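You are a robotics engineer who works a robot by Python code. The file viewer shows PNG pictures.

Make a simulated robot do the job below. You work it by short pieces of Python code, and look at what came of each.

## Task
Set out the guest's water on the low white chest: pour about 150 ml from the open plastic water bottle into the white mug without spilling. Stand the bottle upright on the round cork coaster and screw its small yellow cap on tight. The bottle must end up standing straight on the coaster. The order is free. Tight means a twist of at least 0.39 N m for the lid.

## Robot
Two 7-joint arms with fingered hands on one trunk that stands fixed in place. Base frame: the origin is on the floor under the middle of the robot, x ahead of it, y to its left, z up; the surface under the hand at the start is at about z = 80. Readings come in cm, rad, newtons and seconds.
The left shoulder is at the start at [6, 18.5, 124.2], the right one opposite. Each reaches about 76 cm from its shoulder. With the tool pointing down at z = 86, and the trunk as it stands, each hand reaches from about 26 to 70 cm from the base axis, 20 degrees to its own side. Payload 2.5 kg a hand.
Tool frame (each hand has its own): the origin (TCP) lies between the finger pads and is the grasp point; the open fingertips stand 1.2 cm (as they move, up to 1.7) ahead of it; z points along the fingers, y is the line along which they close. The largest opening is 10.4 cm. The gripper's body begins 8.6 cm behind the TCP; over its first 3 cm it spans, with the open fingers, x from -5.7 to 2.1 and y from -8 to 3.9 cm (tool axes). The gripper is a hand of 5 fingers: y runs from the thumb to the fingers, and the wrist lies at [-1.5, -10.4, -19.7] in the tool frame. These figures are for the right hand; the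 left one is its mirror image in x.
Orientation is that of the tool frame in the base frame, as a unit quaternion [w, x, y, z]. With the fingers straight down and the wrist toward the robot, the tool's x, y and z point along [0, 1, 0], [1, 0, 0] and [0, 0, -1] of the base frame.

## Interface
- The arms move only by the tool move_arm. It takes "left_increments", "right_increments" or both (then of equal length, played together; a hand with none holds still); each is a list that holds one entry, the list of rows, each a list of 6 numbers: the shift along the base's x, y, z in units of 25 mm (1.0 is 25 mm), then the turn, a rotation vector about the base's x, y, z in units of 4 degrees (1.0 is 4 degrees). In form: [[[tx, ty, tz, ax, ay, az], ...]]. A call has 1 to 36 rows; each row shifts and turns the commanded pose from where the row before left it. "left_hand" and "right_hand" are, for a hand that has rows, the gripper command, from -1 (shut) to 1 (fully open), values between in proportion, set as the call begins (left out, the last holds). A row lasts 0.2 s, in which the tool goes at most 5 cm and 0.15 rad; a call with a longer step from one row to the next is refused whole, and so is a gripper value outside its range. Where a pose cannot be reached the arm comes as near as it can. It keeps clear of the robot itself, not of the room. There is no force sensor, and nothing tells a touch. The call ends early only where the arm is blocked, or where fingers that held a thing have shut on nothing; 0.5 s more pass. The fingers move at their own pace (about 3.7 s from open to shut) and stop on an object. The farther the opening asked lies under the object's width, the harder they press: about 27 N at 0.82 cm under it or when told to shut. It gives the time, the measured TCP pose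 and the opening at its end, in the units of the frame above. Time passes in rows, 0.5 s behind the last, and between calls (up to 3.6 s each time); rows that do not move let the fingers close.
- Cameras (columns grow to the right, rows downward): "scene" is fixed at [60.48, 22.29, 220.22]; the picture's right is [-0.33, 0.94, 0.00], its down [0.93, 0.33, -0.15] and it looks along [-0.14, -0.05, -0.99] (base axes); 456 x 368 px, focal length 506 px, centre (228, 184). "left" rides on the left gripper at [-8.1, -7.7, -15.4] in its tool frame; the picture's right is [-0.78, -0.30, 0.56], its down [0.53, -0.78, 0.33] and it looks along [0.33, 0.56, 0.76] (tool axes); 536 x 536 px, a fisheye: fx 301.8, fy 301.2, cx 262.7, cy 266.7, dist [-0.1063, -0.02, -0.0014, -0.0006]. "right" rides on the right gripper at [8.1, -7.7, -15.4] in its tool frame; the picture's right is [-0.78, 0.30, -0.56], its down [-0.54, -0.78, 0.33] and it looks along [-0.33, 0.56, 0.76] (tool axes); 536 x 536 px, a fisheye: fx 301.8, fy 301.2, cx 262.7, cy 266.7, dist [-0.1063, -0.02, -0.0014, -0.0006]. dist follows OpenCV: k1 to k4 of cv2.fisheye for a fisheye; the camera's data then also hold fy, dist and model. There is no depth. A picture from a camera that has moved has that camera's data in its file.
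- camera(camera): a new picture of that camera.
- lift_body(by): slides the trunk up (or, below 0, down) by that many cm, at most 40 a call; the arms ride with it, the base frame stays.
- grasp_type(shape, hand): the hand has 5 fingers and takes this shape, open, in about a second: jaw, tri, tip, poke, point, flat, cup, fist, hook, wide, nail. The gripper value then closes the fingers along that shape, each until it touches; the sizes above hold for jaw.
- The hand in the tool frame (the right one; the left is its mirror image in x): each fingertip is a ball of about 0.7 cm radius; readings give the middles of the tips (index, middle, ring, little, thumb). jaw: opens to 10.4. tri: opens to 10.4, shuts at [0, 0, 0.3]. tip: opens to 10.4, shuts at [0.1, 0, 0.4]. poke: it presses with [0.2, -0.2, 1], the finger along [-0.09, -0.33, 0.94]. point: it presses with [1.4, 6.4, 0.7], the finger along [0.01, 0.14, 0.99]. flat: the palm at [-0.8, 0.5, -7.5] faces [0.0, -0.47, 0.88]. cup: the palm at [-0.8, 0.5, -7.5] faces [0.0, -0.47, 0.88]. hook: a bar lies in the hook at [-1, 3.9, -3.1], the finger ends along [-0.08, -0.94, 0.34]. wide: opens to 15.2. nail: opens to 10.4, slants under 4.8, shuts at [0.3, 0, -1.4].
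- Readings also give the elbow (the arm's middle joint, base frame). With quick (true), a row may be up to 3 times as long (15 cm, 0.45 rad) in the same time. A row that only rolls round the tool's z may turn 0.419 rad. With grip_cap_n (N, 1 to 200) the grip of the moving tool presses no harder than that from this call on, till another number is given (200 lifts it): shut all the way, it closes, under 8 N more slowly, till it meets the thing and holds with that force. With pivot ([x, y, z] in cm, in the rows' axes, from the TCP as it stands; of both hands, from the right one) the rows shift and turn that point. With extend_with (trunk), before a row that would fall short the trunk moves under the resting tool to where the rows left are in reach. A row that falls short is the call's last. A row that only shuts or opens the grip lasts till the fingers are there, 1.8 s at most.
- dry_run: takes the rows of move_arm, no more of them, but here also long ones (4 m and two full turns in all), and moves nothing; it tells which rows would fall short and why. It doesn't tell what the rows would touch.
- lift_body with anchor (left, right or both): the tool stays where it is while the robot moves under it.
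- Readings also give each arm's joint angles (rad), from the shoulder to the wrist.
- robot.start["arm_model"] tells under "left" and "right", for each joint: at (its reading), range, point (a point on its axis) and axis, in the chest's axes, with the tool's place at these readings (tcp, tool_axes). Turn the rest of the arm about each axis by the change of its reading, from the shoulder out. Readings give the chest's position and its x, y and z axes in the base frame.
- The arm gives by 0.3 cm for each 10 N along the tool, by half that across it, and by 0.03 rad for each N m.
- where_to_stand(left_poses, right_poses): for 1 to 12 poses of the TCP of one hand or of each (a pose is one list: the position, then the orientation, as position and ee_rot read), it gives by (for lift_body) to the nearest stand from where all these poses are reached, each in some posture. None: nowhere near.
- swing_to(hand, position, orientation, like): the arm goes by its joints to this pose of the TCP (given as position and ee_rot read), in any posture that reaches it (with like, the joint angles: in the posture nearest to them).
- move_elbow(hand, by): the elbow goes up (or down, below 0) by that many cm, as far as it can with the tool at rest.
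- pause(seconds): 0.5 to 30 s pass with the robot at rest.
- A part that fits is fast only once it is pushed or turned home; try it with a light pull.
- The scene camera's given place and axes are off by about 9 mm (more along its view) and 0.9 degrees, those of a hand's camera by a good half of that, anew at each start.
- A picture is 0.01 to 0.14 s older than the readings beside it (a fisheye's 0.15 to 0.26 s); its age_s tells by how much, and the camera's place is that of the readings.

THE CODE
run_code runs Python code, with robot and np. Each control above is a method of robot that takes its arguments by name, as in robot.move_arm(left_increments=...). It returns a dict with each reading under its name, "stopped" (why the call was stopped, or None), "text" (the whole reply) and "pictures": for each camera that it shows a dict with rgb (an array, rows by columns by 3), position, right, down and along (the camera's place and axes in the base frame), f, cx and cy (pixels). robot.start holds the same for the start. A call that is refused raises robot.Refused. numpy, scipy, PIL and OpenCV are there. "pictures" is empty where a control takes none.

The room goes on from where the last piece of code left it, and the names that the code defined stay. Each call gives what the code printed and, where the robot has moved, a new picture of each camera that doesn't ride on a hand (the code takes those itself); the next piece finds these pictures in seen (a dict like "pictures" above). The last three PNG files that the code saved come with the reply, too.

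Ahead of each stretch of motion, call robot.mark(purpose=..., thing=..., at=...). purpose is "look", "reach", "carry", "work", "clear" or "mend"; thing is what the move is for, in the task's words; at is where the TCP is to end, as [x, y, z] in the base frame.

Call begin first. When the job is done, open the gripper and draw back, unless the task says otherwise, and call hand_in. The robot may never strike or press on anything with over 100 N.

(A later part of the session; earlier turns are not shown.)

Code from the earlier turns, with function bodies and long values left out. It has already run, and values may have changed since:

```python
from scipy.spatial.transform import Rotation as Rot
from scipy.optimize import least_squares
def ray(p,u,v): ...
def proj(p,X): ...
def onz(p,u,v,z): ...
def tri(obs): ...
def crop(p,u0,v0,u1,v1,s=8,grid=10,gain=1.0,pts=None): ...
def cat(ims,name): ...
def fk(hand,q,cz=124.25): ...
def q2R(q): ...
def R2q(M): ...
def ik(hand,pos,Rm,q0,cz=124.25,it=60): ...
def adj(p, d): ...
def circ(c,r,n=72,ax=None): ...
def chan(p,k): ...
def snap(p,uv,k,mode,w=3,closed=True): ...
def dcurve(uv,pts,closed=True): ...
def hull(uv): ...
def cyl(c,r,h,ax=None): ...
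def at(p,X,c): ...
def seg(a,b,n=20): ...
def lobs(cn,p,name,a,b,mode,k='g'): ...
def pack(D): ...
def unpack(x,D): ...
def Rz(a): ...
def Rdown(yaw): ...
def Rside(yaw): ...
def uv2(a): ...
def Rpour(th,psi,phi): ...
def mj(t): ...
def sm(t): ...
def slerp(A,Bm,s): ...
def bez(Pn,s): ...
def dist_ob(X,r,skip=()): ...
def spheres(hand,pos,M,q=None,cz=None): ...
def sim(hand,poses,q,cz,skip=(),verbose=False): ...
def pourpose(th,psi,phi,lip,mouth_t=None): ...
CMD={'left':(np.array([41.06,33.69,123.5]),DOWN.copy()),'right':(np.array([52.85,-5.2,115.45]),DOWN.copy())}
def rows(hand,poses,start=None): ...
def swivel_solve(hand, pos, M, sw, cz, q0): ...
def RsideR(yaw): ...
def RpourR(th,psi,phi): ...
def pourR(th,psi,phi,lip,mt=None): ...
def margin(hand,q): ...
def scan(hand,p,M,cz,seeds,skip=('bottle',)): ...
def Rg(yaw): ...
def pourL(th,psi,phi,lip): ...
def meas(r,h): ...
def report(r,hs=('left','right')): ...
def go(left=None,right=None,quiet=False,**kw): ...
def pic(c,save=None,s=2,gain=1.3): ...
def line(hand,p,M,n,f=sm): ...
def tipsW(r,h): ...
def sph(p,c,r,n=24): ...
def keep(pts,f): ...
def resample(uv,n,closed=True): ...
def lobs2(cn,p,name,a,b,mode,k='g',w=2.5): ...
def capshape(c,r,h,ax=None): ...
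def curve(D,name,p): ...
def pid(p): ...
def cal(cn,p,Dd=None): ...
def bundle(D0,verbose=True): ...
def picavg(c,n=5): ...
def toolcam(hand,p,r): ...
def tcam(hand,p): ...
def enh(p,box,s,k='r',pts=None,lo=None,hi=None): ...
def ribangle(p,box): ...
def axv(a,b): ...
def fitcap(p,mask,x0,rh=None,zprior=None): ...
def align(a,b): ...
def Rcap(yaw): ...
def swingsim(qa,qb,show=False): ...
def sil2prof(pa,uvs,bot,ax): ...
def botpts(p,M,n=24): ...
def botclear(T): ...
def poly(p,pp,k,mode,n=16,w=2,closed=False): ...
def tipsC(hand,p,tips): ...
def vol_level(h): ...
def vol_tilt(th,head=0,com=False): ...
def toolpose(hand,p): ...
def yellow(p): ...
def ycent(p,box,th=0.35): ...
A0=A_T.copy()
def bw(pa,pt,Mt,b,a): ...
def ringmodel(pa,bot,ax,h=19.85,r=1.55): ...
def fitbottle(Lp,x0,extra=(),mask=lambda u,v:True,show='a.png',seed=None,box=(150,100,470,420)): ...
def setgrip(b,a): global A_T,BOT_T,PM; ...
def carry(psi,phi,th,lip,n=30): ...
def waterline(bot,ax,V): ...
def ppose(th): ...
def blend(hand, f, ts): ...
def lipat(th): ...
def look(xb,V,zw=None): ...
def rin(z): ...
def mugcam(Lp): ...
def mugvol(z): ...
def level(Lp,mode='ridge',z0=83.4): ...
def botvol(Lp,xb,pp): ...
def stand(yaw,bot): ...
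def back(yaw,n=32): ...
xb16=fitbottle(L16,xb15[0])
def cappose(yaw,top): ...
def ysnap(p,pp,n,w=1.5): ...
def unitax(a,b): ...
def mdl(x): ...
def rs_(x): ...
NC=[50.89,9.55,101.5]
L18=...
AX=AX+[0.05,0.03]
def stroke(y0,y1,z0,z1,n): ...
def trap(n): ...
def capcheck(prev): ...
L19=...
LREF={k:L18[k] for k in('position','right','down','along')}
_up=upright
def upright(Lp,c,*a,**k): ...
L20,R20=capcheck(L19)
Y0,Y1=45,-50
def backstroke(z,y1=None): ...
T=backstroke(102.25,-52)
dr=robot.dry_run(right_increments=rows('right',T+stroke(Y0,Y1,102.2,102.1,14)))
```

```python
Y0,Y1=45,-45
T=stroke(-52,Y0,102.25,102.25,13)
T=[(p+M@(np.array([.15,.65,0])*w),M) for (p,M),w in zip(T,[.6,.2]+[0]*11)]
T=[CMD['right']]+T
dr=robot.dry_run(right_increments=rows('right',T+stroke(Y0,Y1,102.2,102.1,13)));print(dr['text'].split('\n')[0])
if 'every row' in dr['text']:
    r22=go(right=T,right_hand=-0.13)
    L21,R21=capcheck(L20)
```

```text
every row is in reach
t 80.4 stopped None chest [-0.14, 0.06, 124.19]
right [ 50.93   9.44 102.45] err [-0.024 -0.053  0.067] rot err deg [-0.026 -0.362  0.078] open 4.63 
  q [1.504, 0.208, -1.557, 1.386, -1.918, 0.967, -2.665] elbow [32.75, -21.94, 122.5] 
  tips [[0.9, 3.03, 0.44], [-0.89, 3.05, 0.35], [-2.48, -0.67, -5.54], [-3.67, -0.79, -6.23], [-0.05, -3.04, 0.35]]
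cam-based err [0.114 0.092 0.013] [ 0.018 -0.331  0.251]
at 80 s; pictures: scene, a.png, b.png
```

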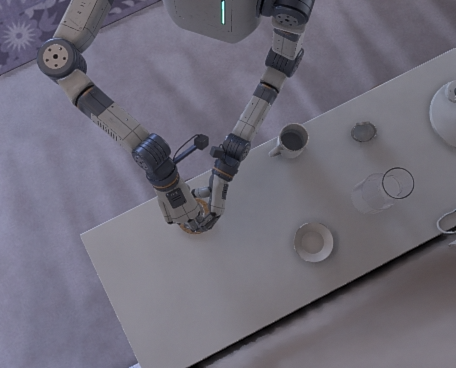

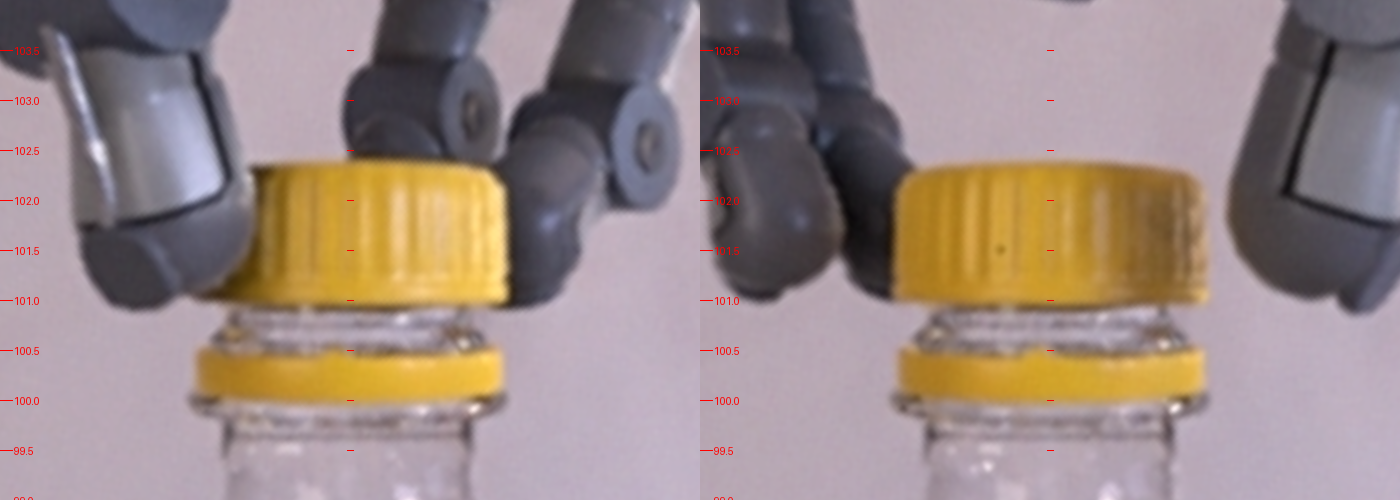

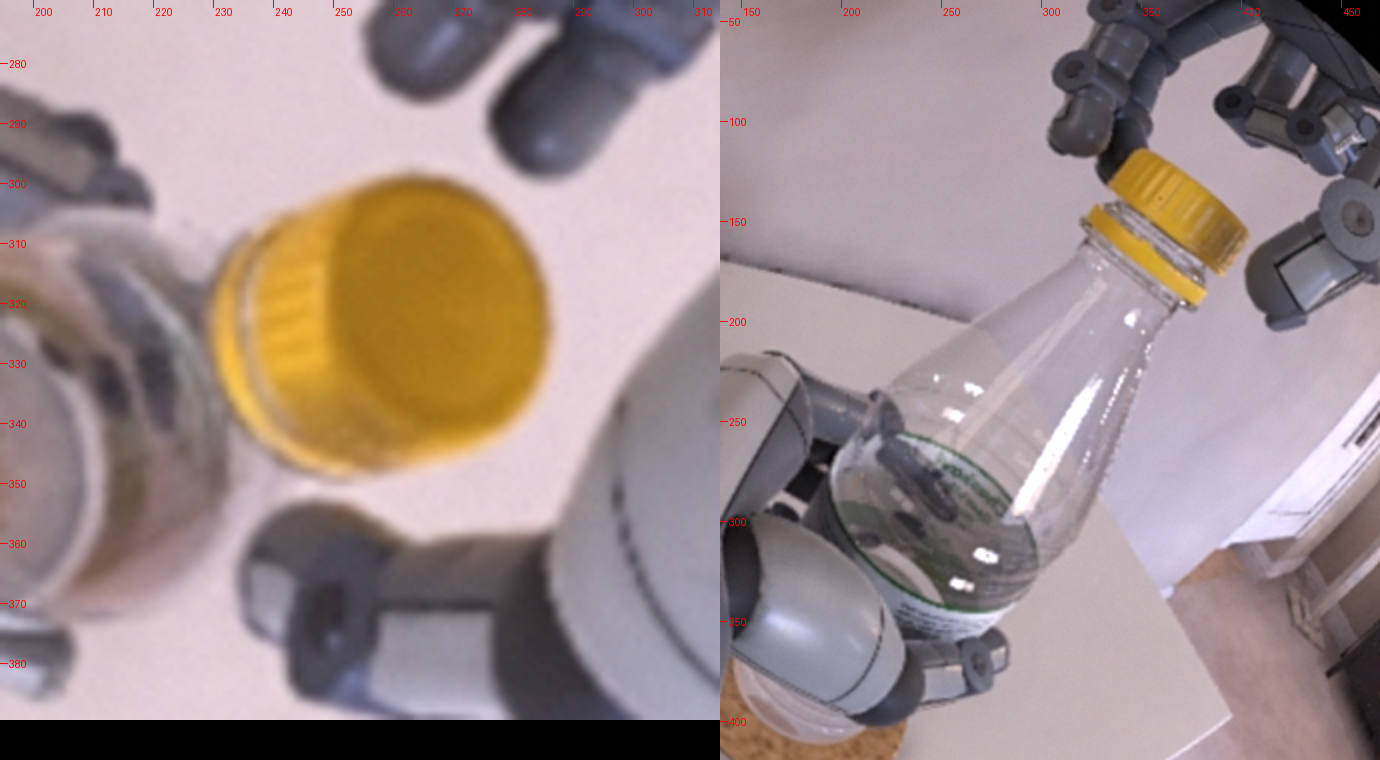

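```python
AX=AX+[0.03,-0.05]
T=[CMD['right']]+stroke(Y0,Y1,102.17,102.07,13)
r23=go(right=T,right_hand=-1,grip_cap_n=200);report(r23,['left'])
L22,R22=capcheck(L21)
```

```text
t 84.6 stopped None chest [-0.06, -0.04, 124.02]
right [ 51.06   9.46 102.16] err [ 0.005 -0.025 -0.043] rot err deg [-0.106 -0.044  0.028] open 2.03 
  q [1.525, -0.353, -1.595, 0.815, -2.201, 1.77, -1.243] elbow [30.46, -7.29, 123.03] 
  tips [[1.04, 1.59, 0.41], [-1.01, 1.84, 0.41], [-2.46, -0.41, -6.56], [-3.69, -0.57, -7.08], [0.0, -2.06, 0.21]]
t 84.6 stopped None chest [-0.06, -0.04, 124.02]
left [52.38  7.86 89.  ] err [-0.028  0.039  0.403] rot err deg [ 0.155 -0.581 -0.153] open 3.79 
  q [-0.059, 0.068, -0.192, 1.566, -0.154, -0.131, 1.501] elbow [6.48, 20.09, 97.09] 
  tips [[-0.57, 2.45, 0.24], [1.07, 2.41, 0.39], [2.79, 2.99, 0.05], [4.27, 2.97, -1.32], [-0.13, -2.92, 0.19]]
cam-based err [-0.162 -0.027 -0.003] [-0.196  0.167  0.14 ]
at 85 s; pictures: scene, a.png, b.png
```

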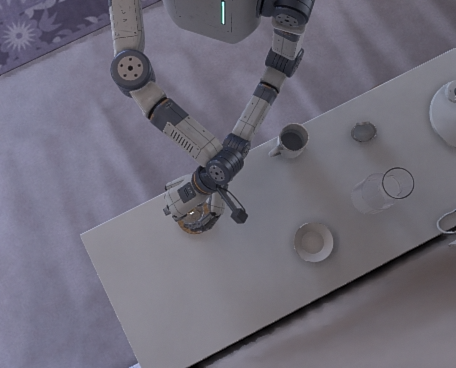

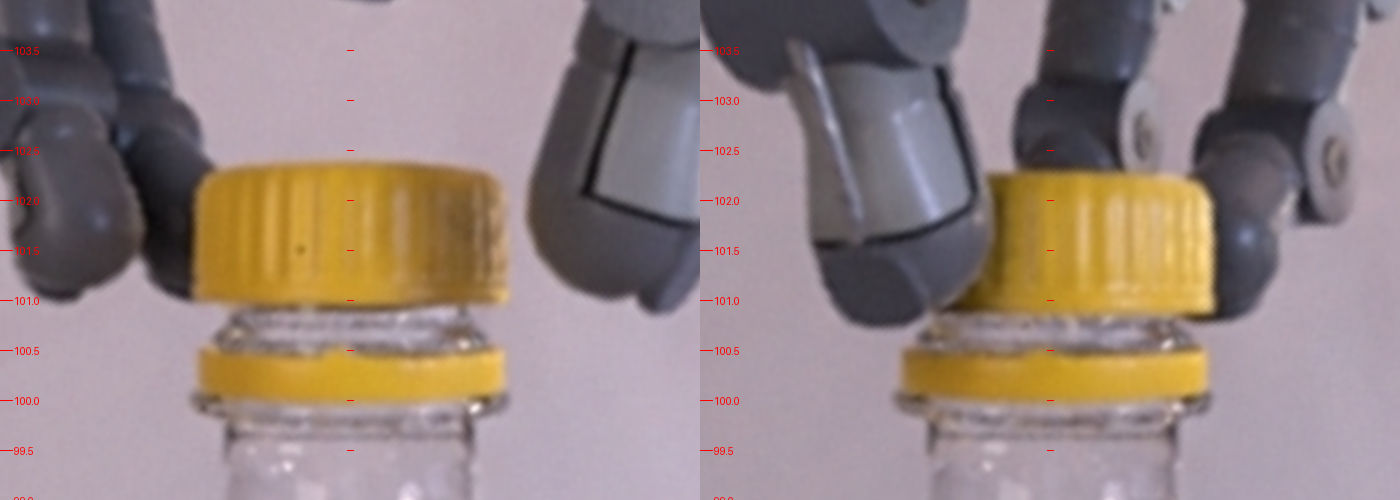

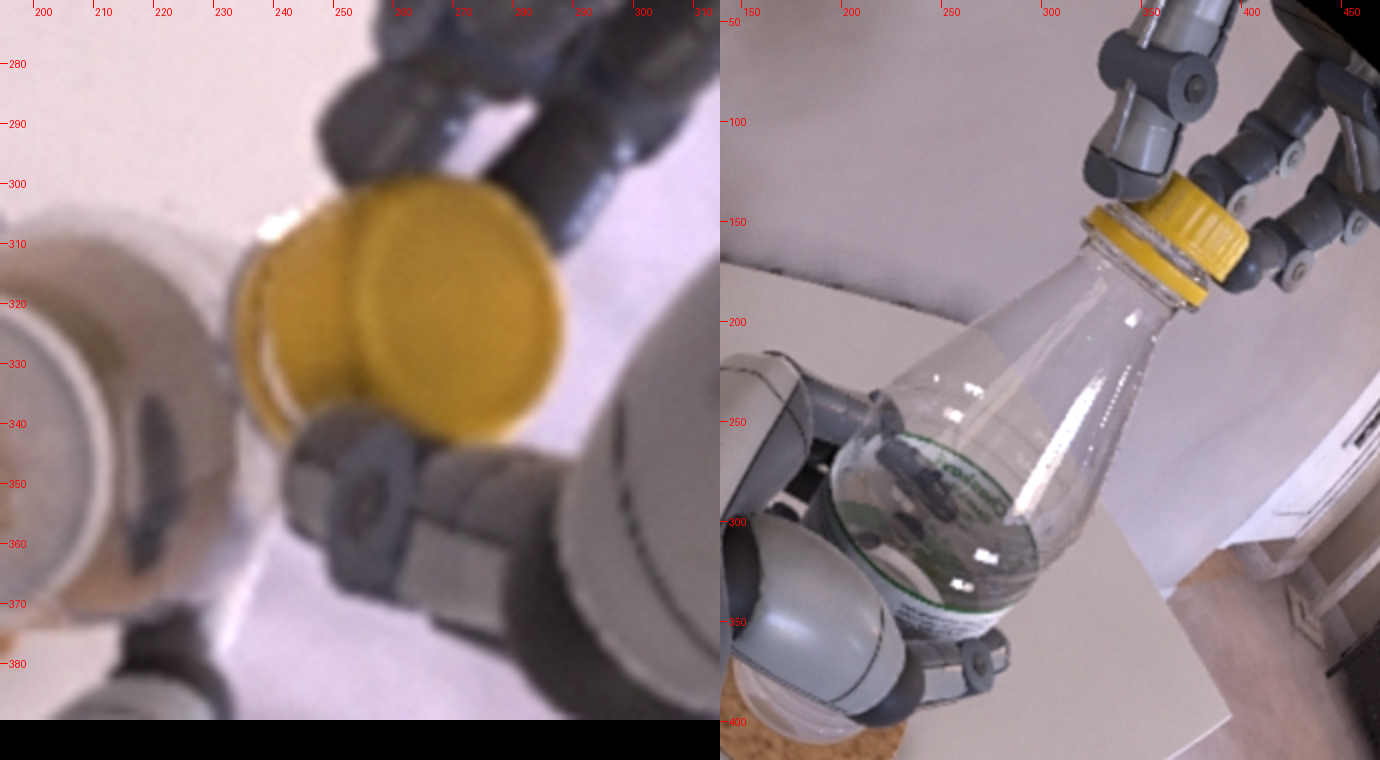

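```python
def cycle(z,prev,y1=None):
    y1=Y1 if y1 is None else y1
    r=go(right=[CMD['right']]+stroke(Y1,Y0,z,z,12),right_hand=-0.2,quiet=True)
    assert r['stopped'] is None
    print('back',r['right_opening'],np.degrees(Rot.from_matrix(meas(r,'right')[1]@CMD['right'][1].T).as_rotvec()))
    Lo=pic('left')
    r=go(right=[CMD['right']]+stroke(Y0,y1,z,z-0.08*(Y0-y1)/90,max(4,int(round(13*(Y0-y1)/90)))),right_hand=-1);report(r,['left'])
    return (r,Lo)+capcheck(Lo)
r24,Lo3,L23,R23=cycle(102.07,L22)
```

```text
back 4.22 [-0.088 -0.212 -0.028]
t 92.4 stopped None chest [-0.11, -0.02, 124.39]
right [ 50.88   9.68 102.06] err [-0.175  0.195 -0.063] rot err deg [-0.018 -0.256  0.028] open 2.16 
  q [1.525, -0.356, -1.62, 0.817, -2.185, 1.756, -1.223] elbow [30.69, -7.16, 123.02] 
  tips [[0.96, 1.81, 0.44], [-0.89, 1.75, 0.3], [-2.44, -0.49, -6.49], [-3.7, -0.64, -7.01], [0.01, -1.97, 0.3]]
t 92.4 stopped None chest [-0.11, -0.02, 124.39]
left [52.5   8.03 89.08] err [0.092 0.209 0.483] rot err deg [ 0.03  -0.623 -0.192] open 3.87 
  q [-0.056, 0.07, -0.192, 1.552, -0.148, -0.12, 1.504] elbow [6.54, 20.16, 97.12] 
  tips [[-0.61, 2.49, 0.34], [1.07, 2.41, 0.39], [2.79, 2.99, 0.05], [4.27, 2.97, -1.32], [-0.18, -2.82, 0.12]]
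cam-based err [-0.302  0.185 -0.055] [-0.044 -0.161 -0.001]
at 92 s; pictures: scene, a.png, b.png
```

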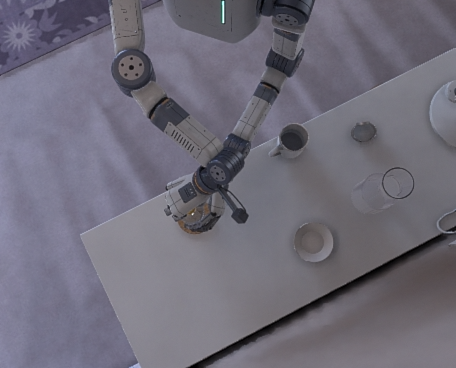

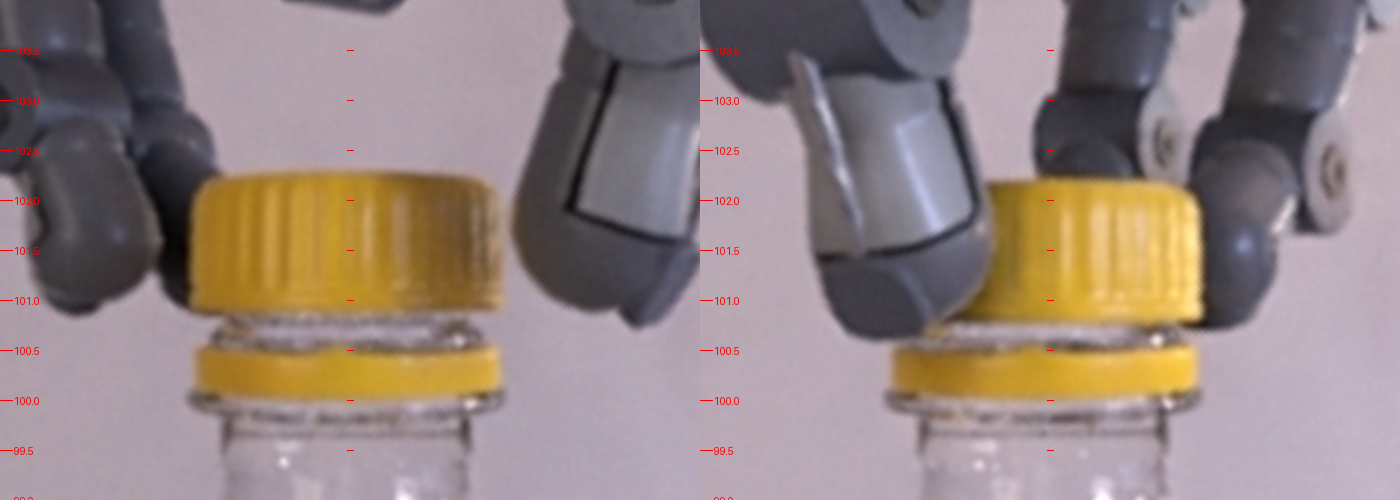

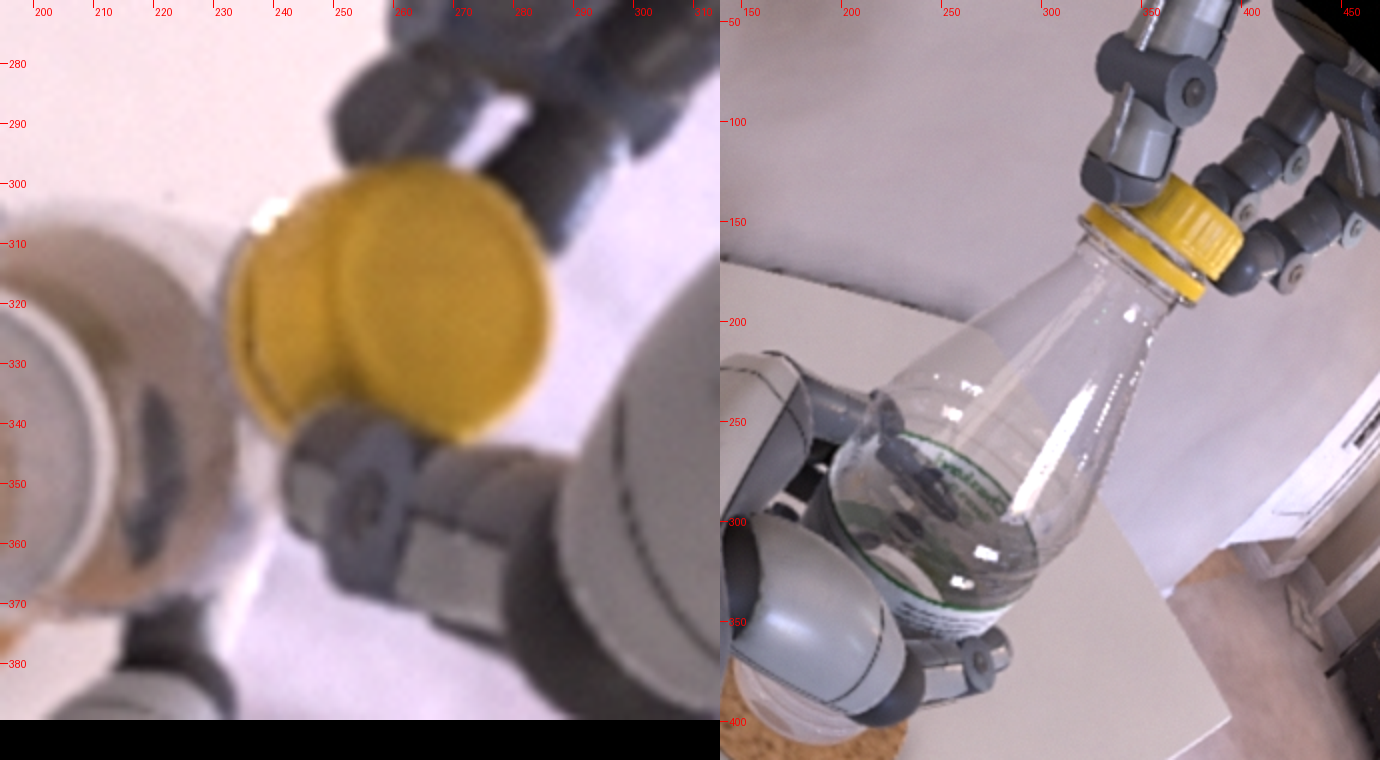

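```python
CAP_C=np.array([-0.05,0.15,.133])
r25,Lo4,L24,R24=cycle(102.02,L23)
```

```text
back 4.17 [-0.044 -0.106 -0.134]
t 100.4 stopped None chest [-0.1, -0.03, 124.48]
right [ 50.95   9.49 102.02] err [-0.02  -0.08  -0.053] rot err deg [-0.274 -0.237  0.134] open 1.67 
  q [1.518, -0.358, -1.62, 0.812, -2.194, 1.756, -1.227] elbow [30.42, -7.4, 123.05] 
  tips [[0.62, 0.66, 0.12], [-0.94, 1.13, 0.09], [-2.44, -0.39, -6.69], [-3.72, -0.49, -7.13], [0.95, -0.07, -0.31]]
t 100.4 stopped None chest [-0.1, -0.03, 124.48]
left [52.29  7.88 89.13] err [-0.118  0.059  0.533] rot err deg [ 0.352 -0.969 -0.673] open 3.91 
  q [-0.059, 0.072, -0.194, 1.55, -0.152, -0.108, 1.501] elbow [6.49, 20.12, 97.37] 
  tips [[-0.53, 2.07, 0.28], [1.08, 2.53, 0.3], [2.73, 3.03, -0.07], [4.33, 3.04, -1.32], [-0.1, -2.79, 0.25]]
cam-based err [-0.138 -0.118 -0.084] [-0.451 -0.14  -0.13 ]
at 100 s; pictures: scene, a.png, b.png
```

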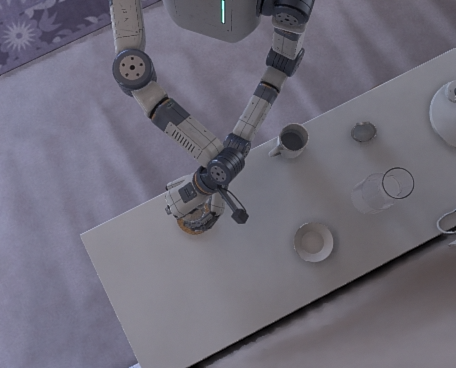

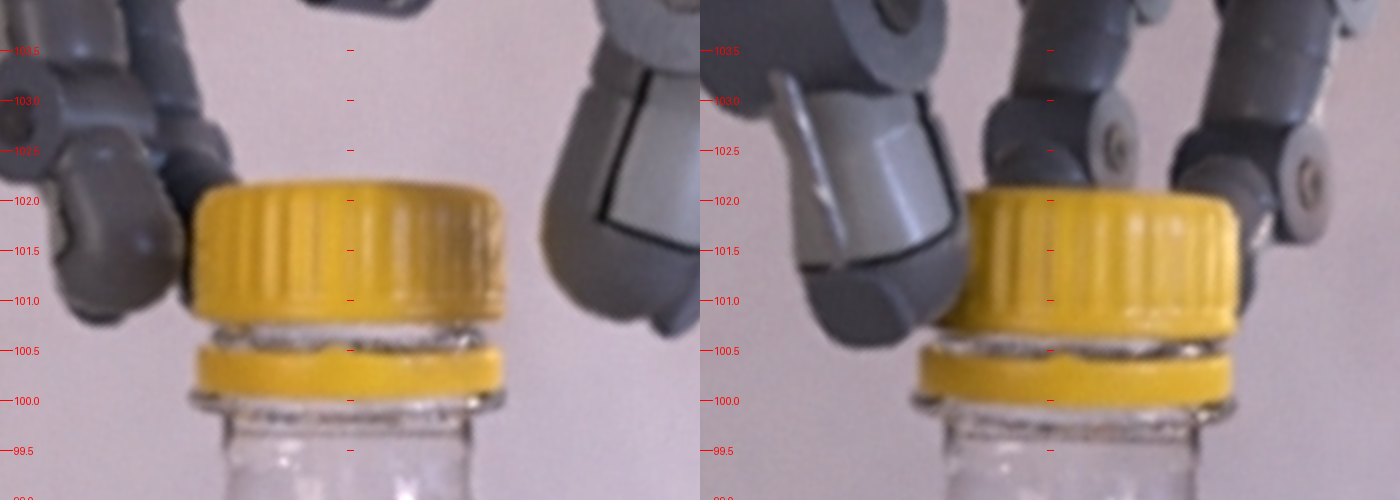

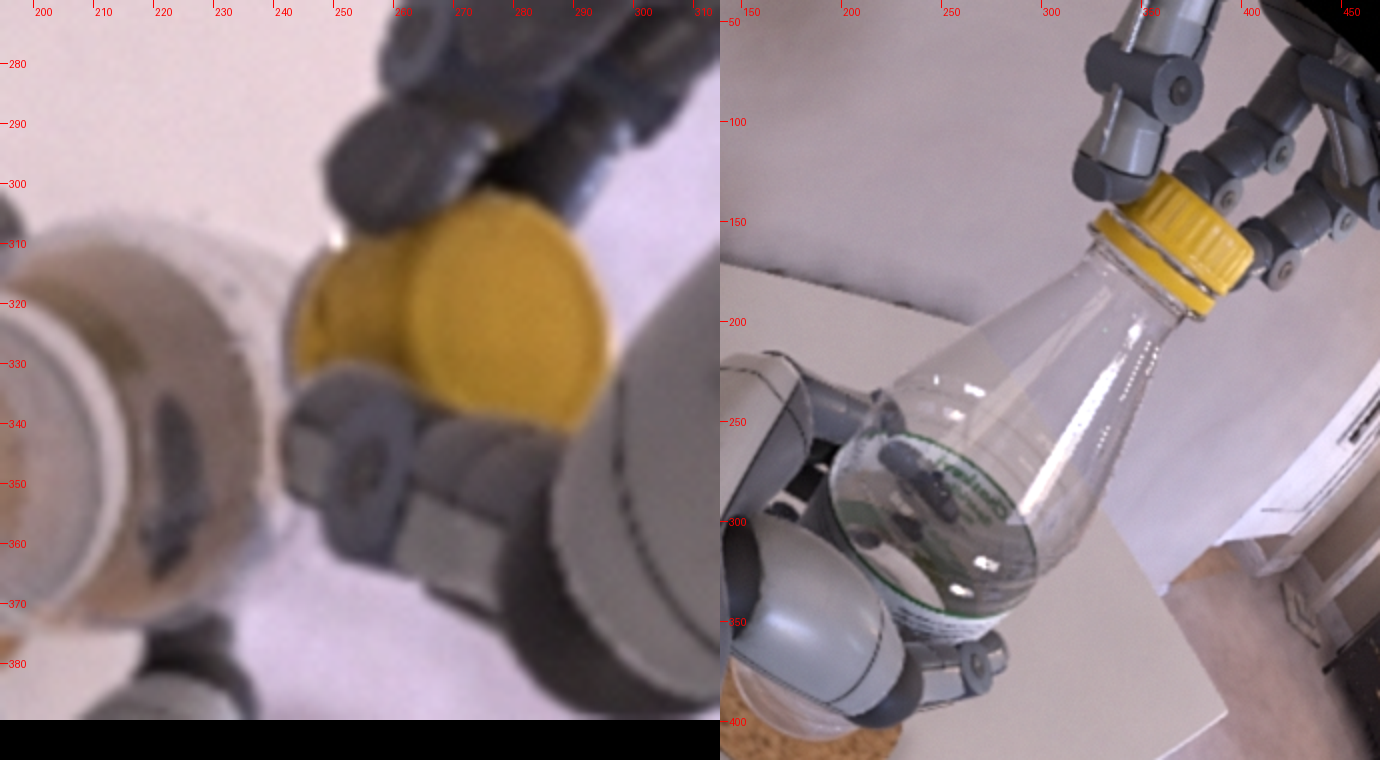

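```python
L25=picavg('left',1);R25=picavg('right',1)
crop(L25,130,30,480,440,3,grid=50,gain=1.4).save('a.png');crop(R25,150,240,350,420,5,gain=1.6).save('b.png')
print(toolpose('left',L25)[0]-CMD['left'][0],np.degrees(Rot.from_matrix(toolpose('left',L25)[1]@CMD['left'][1].T).as_rotvec()))
print(toolpose('right',R25)[0]-CMD['right'][0],np.degrees(Rot.from_matrix(toolpose('right',R25)[1]@CMD['right'][1].T).as_rotvec()))
print(r25['text'])
```

```text
[0.021 0.233 0.46 ] [ 0.438 -0.805 -0.078]
[-0.138 -0.118 -0.084] [-0.451 -0.14  -0.13 ]
time_s: 100.4
left_position: [52.29, 7.88, 89.13]
left_ee_rot: [0.544, 0.367, 0.726, -0.205]
left_opening: 3.91
left_shape: jaw
left_fingertips: [[-0.53, 2.07, 0.28], [1.08, 2.53, 0.3], [2.73, 3.03, -0.07], [4.33, 3.04, -1.32], [-0.1, -2.79, 0.25]]
left_joint angles: [-0.059, 0.072, -0.194, 1.55, -0.152, -0.108, 1.501]
left_elbow: [6.49, 20.12, 97.37]
right_position: [50.95, 9.49, 102.02]
right_ee_rot: [0.003, 0.924, 0.384, 0.001]
right_opening: 1.67
right_shape: tri
right_fingertips: [[0.62, 0.66, 0.12], [-0.94, 1.13, 0.09], [-2.44, -0.39, -6.69], [-3.72, -0.49, -7.13], [0.95, -0.07, -0.31]]
right_joint angles: [1.518, -0.358, -1.62, 0.812, -2.194, 1.756, -1.227]
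right_elbow: [30.42, -7.4, 123.05]
right joints allow a turn about the tool's z of: [0.0, -1.745]
trunk travel left (down, up): [-63.7, 30.3]
chest position: [-0.1, -0.03, 124.48]
chest axes: [[1.0, 0.0, 0.0006], [0.0, 1.0, 0.0002], [-0.0006, -0.0002, 1.0]]
at 100 s; pictures: a.png, b.png
```

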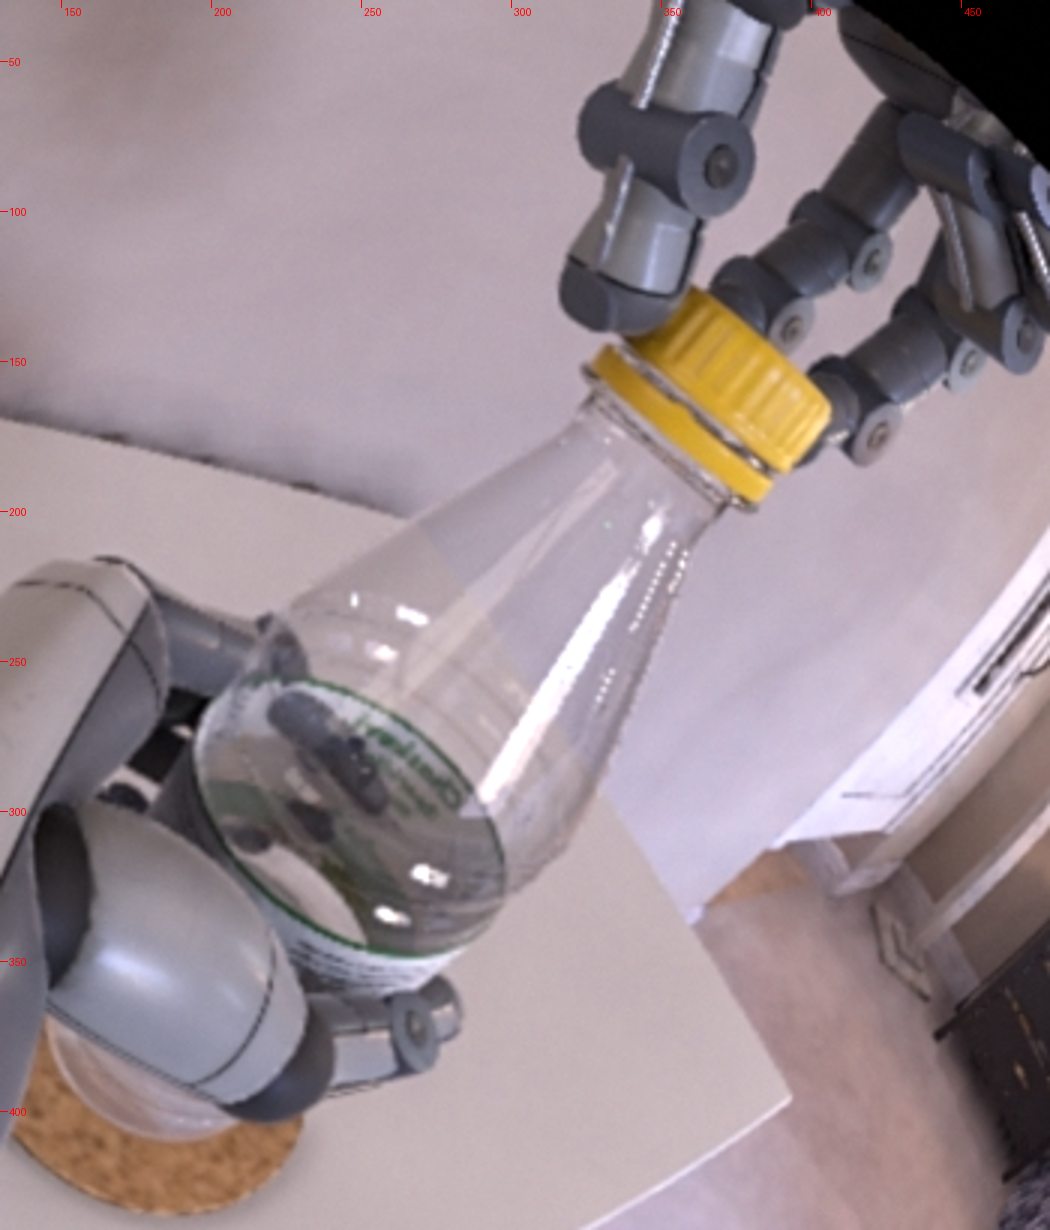

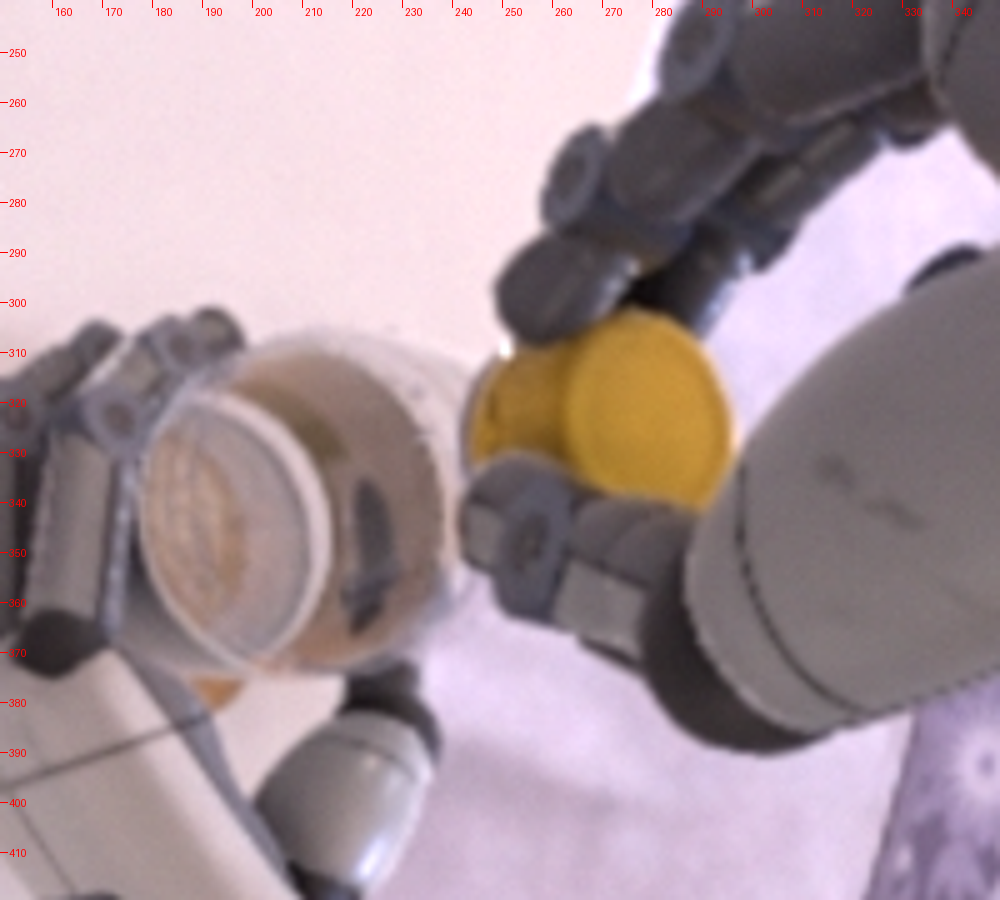

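```python
p,M=CMD['right'];pe=p+M@np.array([0.8,0,0])+[0,0,1.7]
robot.mark(purpose='mend',thing='small yellow cap',at=[float(x) for x in pe])
r26=go(right=[(p+(pe-p)*s,M) for s in(.45,1,1,1,1,1)],right_hand=-0.08);report(r26,['left'])
L26,R26=capcheck(Lo4)
```

```text
t 101.9 stopped None chest [-0.07, -0.01, 124.48]
right [ 51.47  10.12 103.68] err [-0.065 -0.016 -0.093] rot err deg [ 0.15  -0.062  0.284] open 4.65 
  q [1.557, -0.394, -1.599, 0.735, -2.176, 1.754, -1.279] elbow [30.1, -6.35, 123.86] 
  tips [[0.88, 3.01, 0.57], [-0.94, 3.17, 0.45], [-2.52, -0.73, -5.57], [-3.68, -0.73, -6.23], [-0.02, -3.18, 0.39]]
t 101.9 stopped None chest [-0.07, -0.01, 124.48]
left [52.45  7.97 88.97] err [0.042 0.149 0.373] rot err deg [ 0.217 -0.604 -0.237] open 3.86 
  q [-0.054, 0.068, -0.19, 1.546, -0.152, -0.12, 1.501] elbow [6.39, 20.06, 97.33] 
  tips [[-0.6, 2.08, 0.19], [1.08, 2.53, 0.3], [2.79, 2.94, 0.06], [4.36, 3.16, -1.14], [-0.27, -2.62, 0.06]]
cam-based err [-0.167 -0.079  0.032] [ 0.023 -0.02   0.17 ]
at 102 s; pictures: scene, a.png, b.png
```

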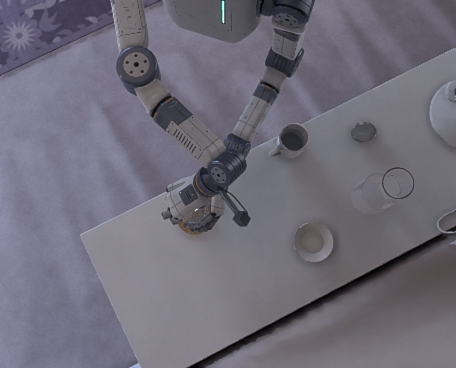

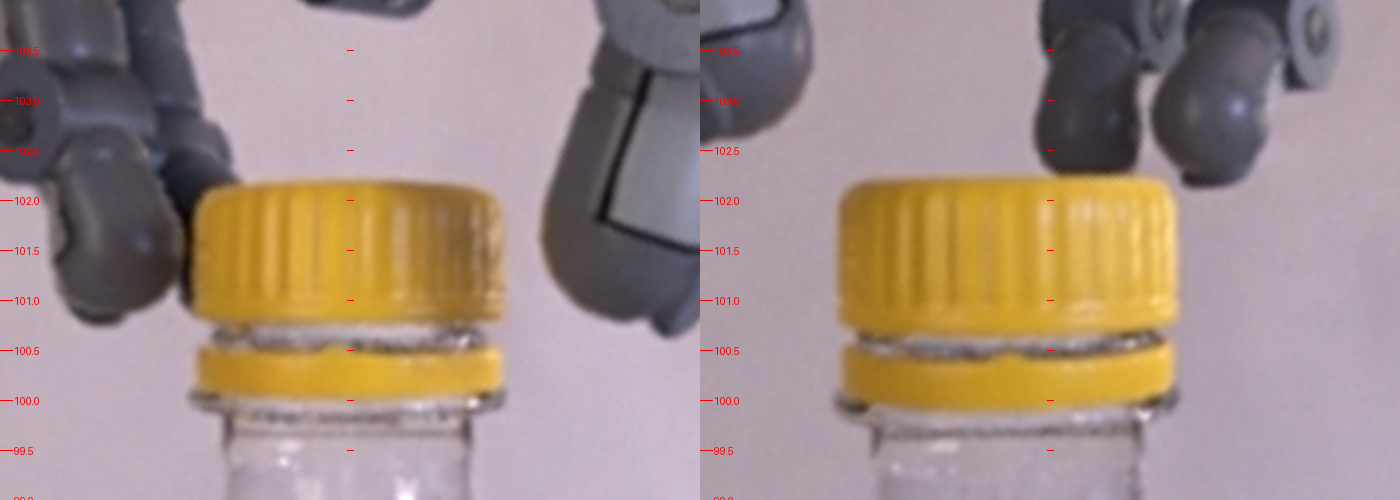

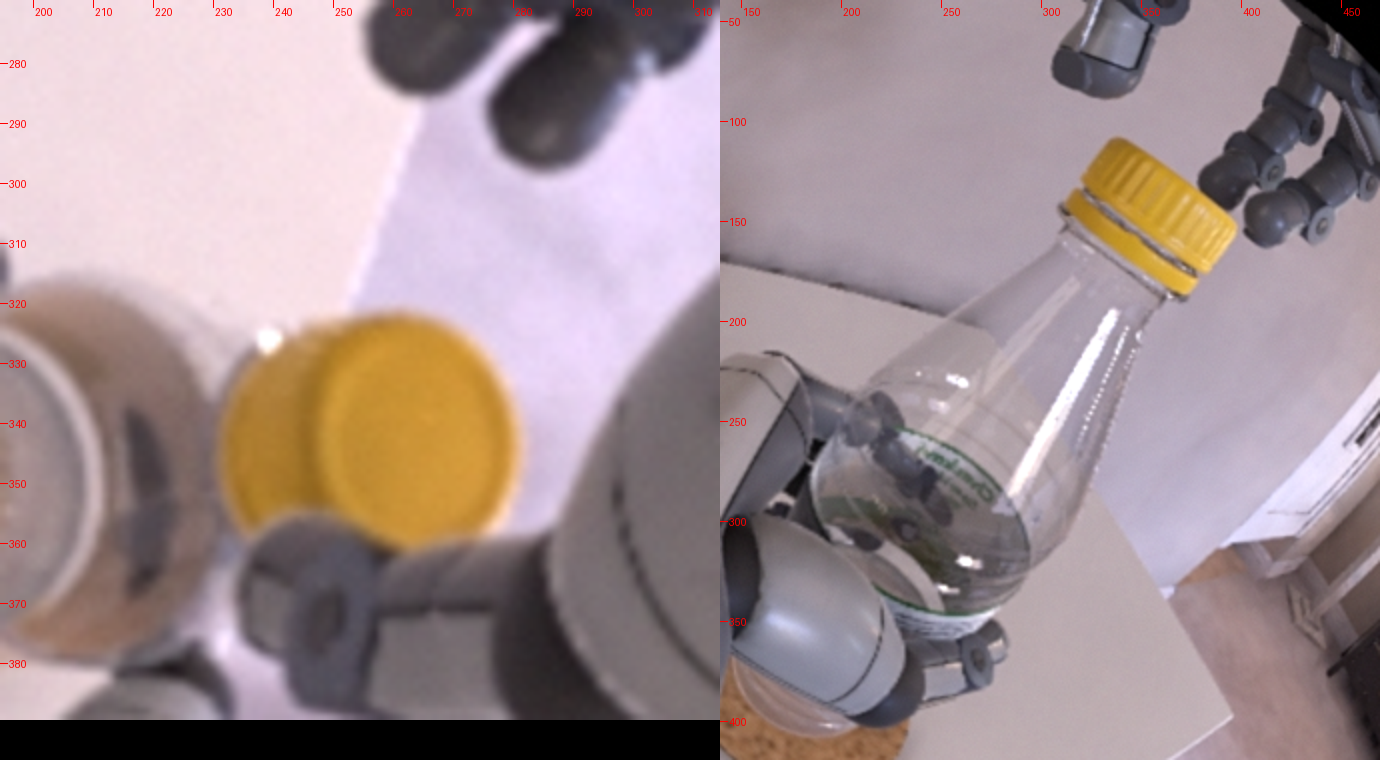

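```python
def fitneck(Lp,x0,show=None):
    # label edge + silhouette of the cap and of the ring, in the left tool frame
    t=tcam('left',Lp);e1=np.array([0,1.,0]);e2=np.cross(A0,e1)
    def pose(x):
        a=A0+x[3]*e1+x[4]*e2;a=a/np.linalg.norm(a);return x[:3]-11.1*a,a
    def sil(x):
        b,a=pose(x);return hull(proj(t,np.vstack([capshape(b+x[5]*a,1.565,1.24,a),circ(b+19.6*a,1.52,48,a)])))
    q=dict(Lp);q['rgb']=np.repeat((yellow(Lp)*255)[...,None],3,2);x=np.array(x0,float)
    for w in(9,5,3,1.5):
        b,a=pose(x);pl=snap(Lp,resample(proj(t,circ(b+11.1*a,3.25,72,a)),60),'g','dark',min(w,4));pc=snap(q,resample(sil(x),60),'g','down',w)
        def res(x):
            b,a=pose(x);return np.r_[dcurve(proj(t,circ(b+11.1*a,3.25,72,a)),pl),dcurve(sil(x),pc)]
        s=least_squares(res,x,loss='soft_l1');x=s.x
    b,a=pose(x)
    if show:crop(Lp,150,90,450,380,4,grid=20,gain=1.3,pts=np.vstack([proj(t,circ(b+11.1*a,3.25,60,a)),sil(x)])).save(show)
    print(x[:3],np.degrees(x[3:5]),x[5],np.median(np.abs(s.fun)),'bottom',b,'top',b+21*a)
    return x,b,a
n3=fitneck(Lo3,np.r_[xb16[0],21.7]);n4=fitneck(Lo4,n3[0],'b.png')
x0=n4[0]+np.r_[0.1,0,-.6,0,0.06,-.05]
n5=fitneck(L26,x0,'a.png')
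pt,Mt=toolpose('left',L18)
for n in(n3,n4,n5):print(pt+Mt@n[1],pt+Mt@(n[1]+21*n[2]),np.degrees((Mt@n[2])[:2]))
```

```text
[-1.789  0.243 -3.05 ] [6.07  8.379] 21.67390784173679 0.3807707952932857 bottom [ 8.691 -0.914  0.42 ] top [-11.136   1.275  -6.145]
[-1.794  0.242 -3.048] [6.024 8.3  ] 21.584767194846975 0.3736941690057887 bottom [ 8.691 -0.907  0.408] top [-11.146   1.267  -6.131]
[-1.706  0.222 -3.596] [ 3.531 11.171] 21.542326514067355 0.554275139257848 bottom [ 8.635 -0.449  0.381] top [-10.93    0.819  -7.142]
[50.786  9.722 80.498] [ 51.221   9.561 101.492] [ 1.186 -0.441]
[50.784  9.736 80.502] [ 51.225   9.542 101.496] [ 1.204 -0.528]
[51.119 10.037 80.606] [ 50.206  10.014 101.587] [-2.492 -0.063]
at 102 s; pictures: b.png, a.png
```

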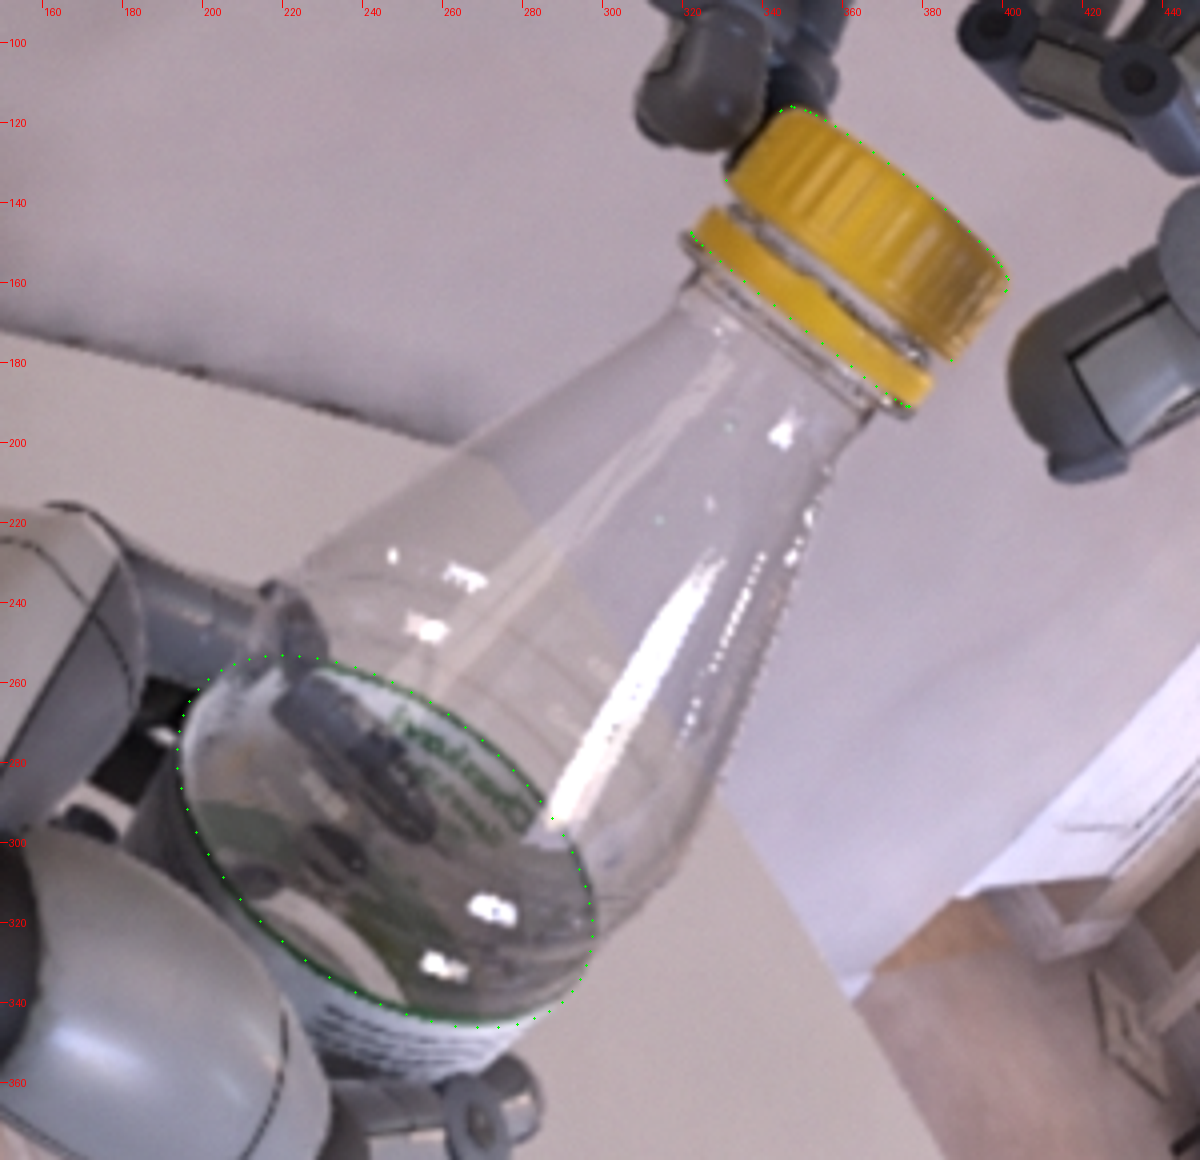

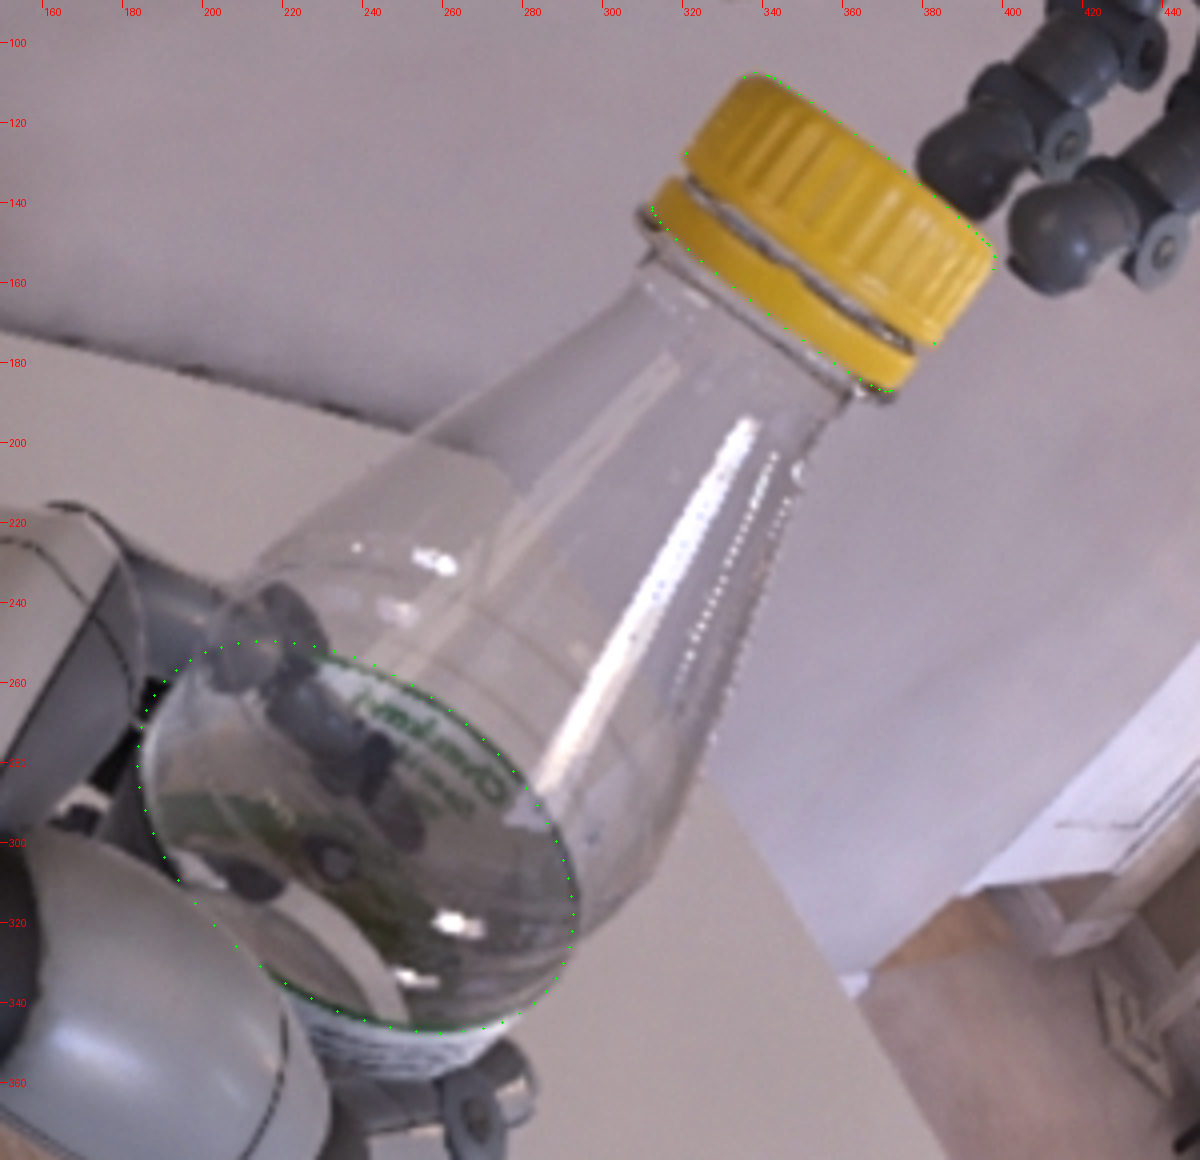

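```python
piv=pt+Mt@n5[1];pL,ML=CMD['left']
def leftrot(s):
    Q=Rot.from_rotvec(np.radians([0,3.2*s,0])).as_matrix();return piv+Q@(pL-piv)+[0,0,-0.03*s],Q@ML
AX0=AX.copy();AX=AX0+[0.16,0.46];CAP_C=np.array([0.15,0.1,.133])
p0,M0=CMD['right'];top0=p0+M0@CAP_C;YT=15
ss=trap(10)
TR=[cappose(-45+(YT+45)*s,[*(top0[:2]+(AX-top0[:2])*s),top0[2]+(102.0-top0[2])*sm((s-.55)/.45)]) for s in ss]
TL=[leftrot(sm(i/6)) for i in range(1,11)]
dr=robot.dry_run(left_increments=rows('left',TL),right_increments=rows('right',TR));print(dr['text'].split('\n')[0])
if 'every row' in dr['text']:
    robot.mark(purpose='mend',thing='bottle upright on the coaster and its cap',at=[float(x) for x in TR[-1][0]])
    r27=go(left=TL,right=TR)
    L27=picavg('left',1);LREF={k:L27[k] for k in('position','right','down','along')};NC=[51.05,10.0,101.5]
    L27,R27=capcheck(L27)
    n6=fitneck(L27,n5[0],'c.png');pt,Mt=toolpose('left',L27);print(pt+Mt@n6[1],pt+Mt@(n6[1]+21*n6[2]),np.degrees((Mt@n6[2])[:2]))
```

```text
every row is in reach
t 104.3 stopped None chest [0.03, -0.06, 124.04]
left [52.85  7.8  88.83] err [-0.002 -0.021  0.347] rot err deg [ 0.055 -0.765 -0.145] open 3.86 
  q [-0.037, 0.086, -0.209, 1.576, -0.127, -0.213, 1.511] elbow [6.87, 20.42, 97.38] 
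  tips [[-0.6, 2.08, 0.19], [1.08, 2.53, 0.3], [2.79, 2.94, 0.06], [4.36, 3.16, -1.14], [-0.27, -2.62, 0.06]]
right [ 51.2    9.54 102.22] err [ 0.057 -0.178  0.087] rot err deg [-0.252  0.049  0.366] open 4.65 
  q [1.548, 0.096, -1.627, 1.412, -2.176, 1.22, -1.965] elbow [33.11, -19.17, 123.54] 
  tips [[0.88, 3.01, 0.57], [-0.94, 3.17, 0.45], [-2.58, -0.69, -5.47], [-3.68, -0.73, -6.23], [-0.02, -3.18, 0.39]]
cam-based err [-0.045 -0.028 -0.014] [-0.284 -0.052  0.271]
[-1.697  0.213 -3.554] [ 4.061 10.742] 21.58128608624187 0.6695330736554646 bottom [ 8.667 -0.558  0.345] top [-10.94    0.901  -7.032]
[50.992  9.948 80.614] [ 51.394   9.977 101.61 ] [1.097 0.08 ]
at 104 s; pictures: scene, a.png, b.png, c.png
```

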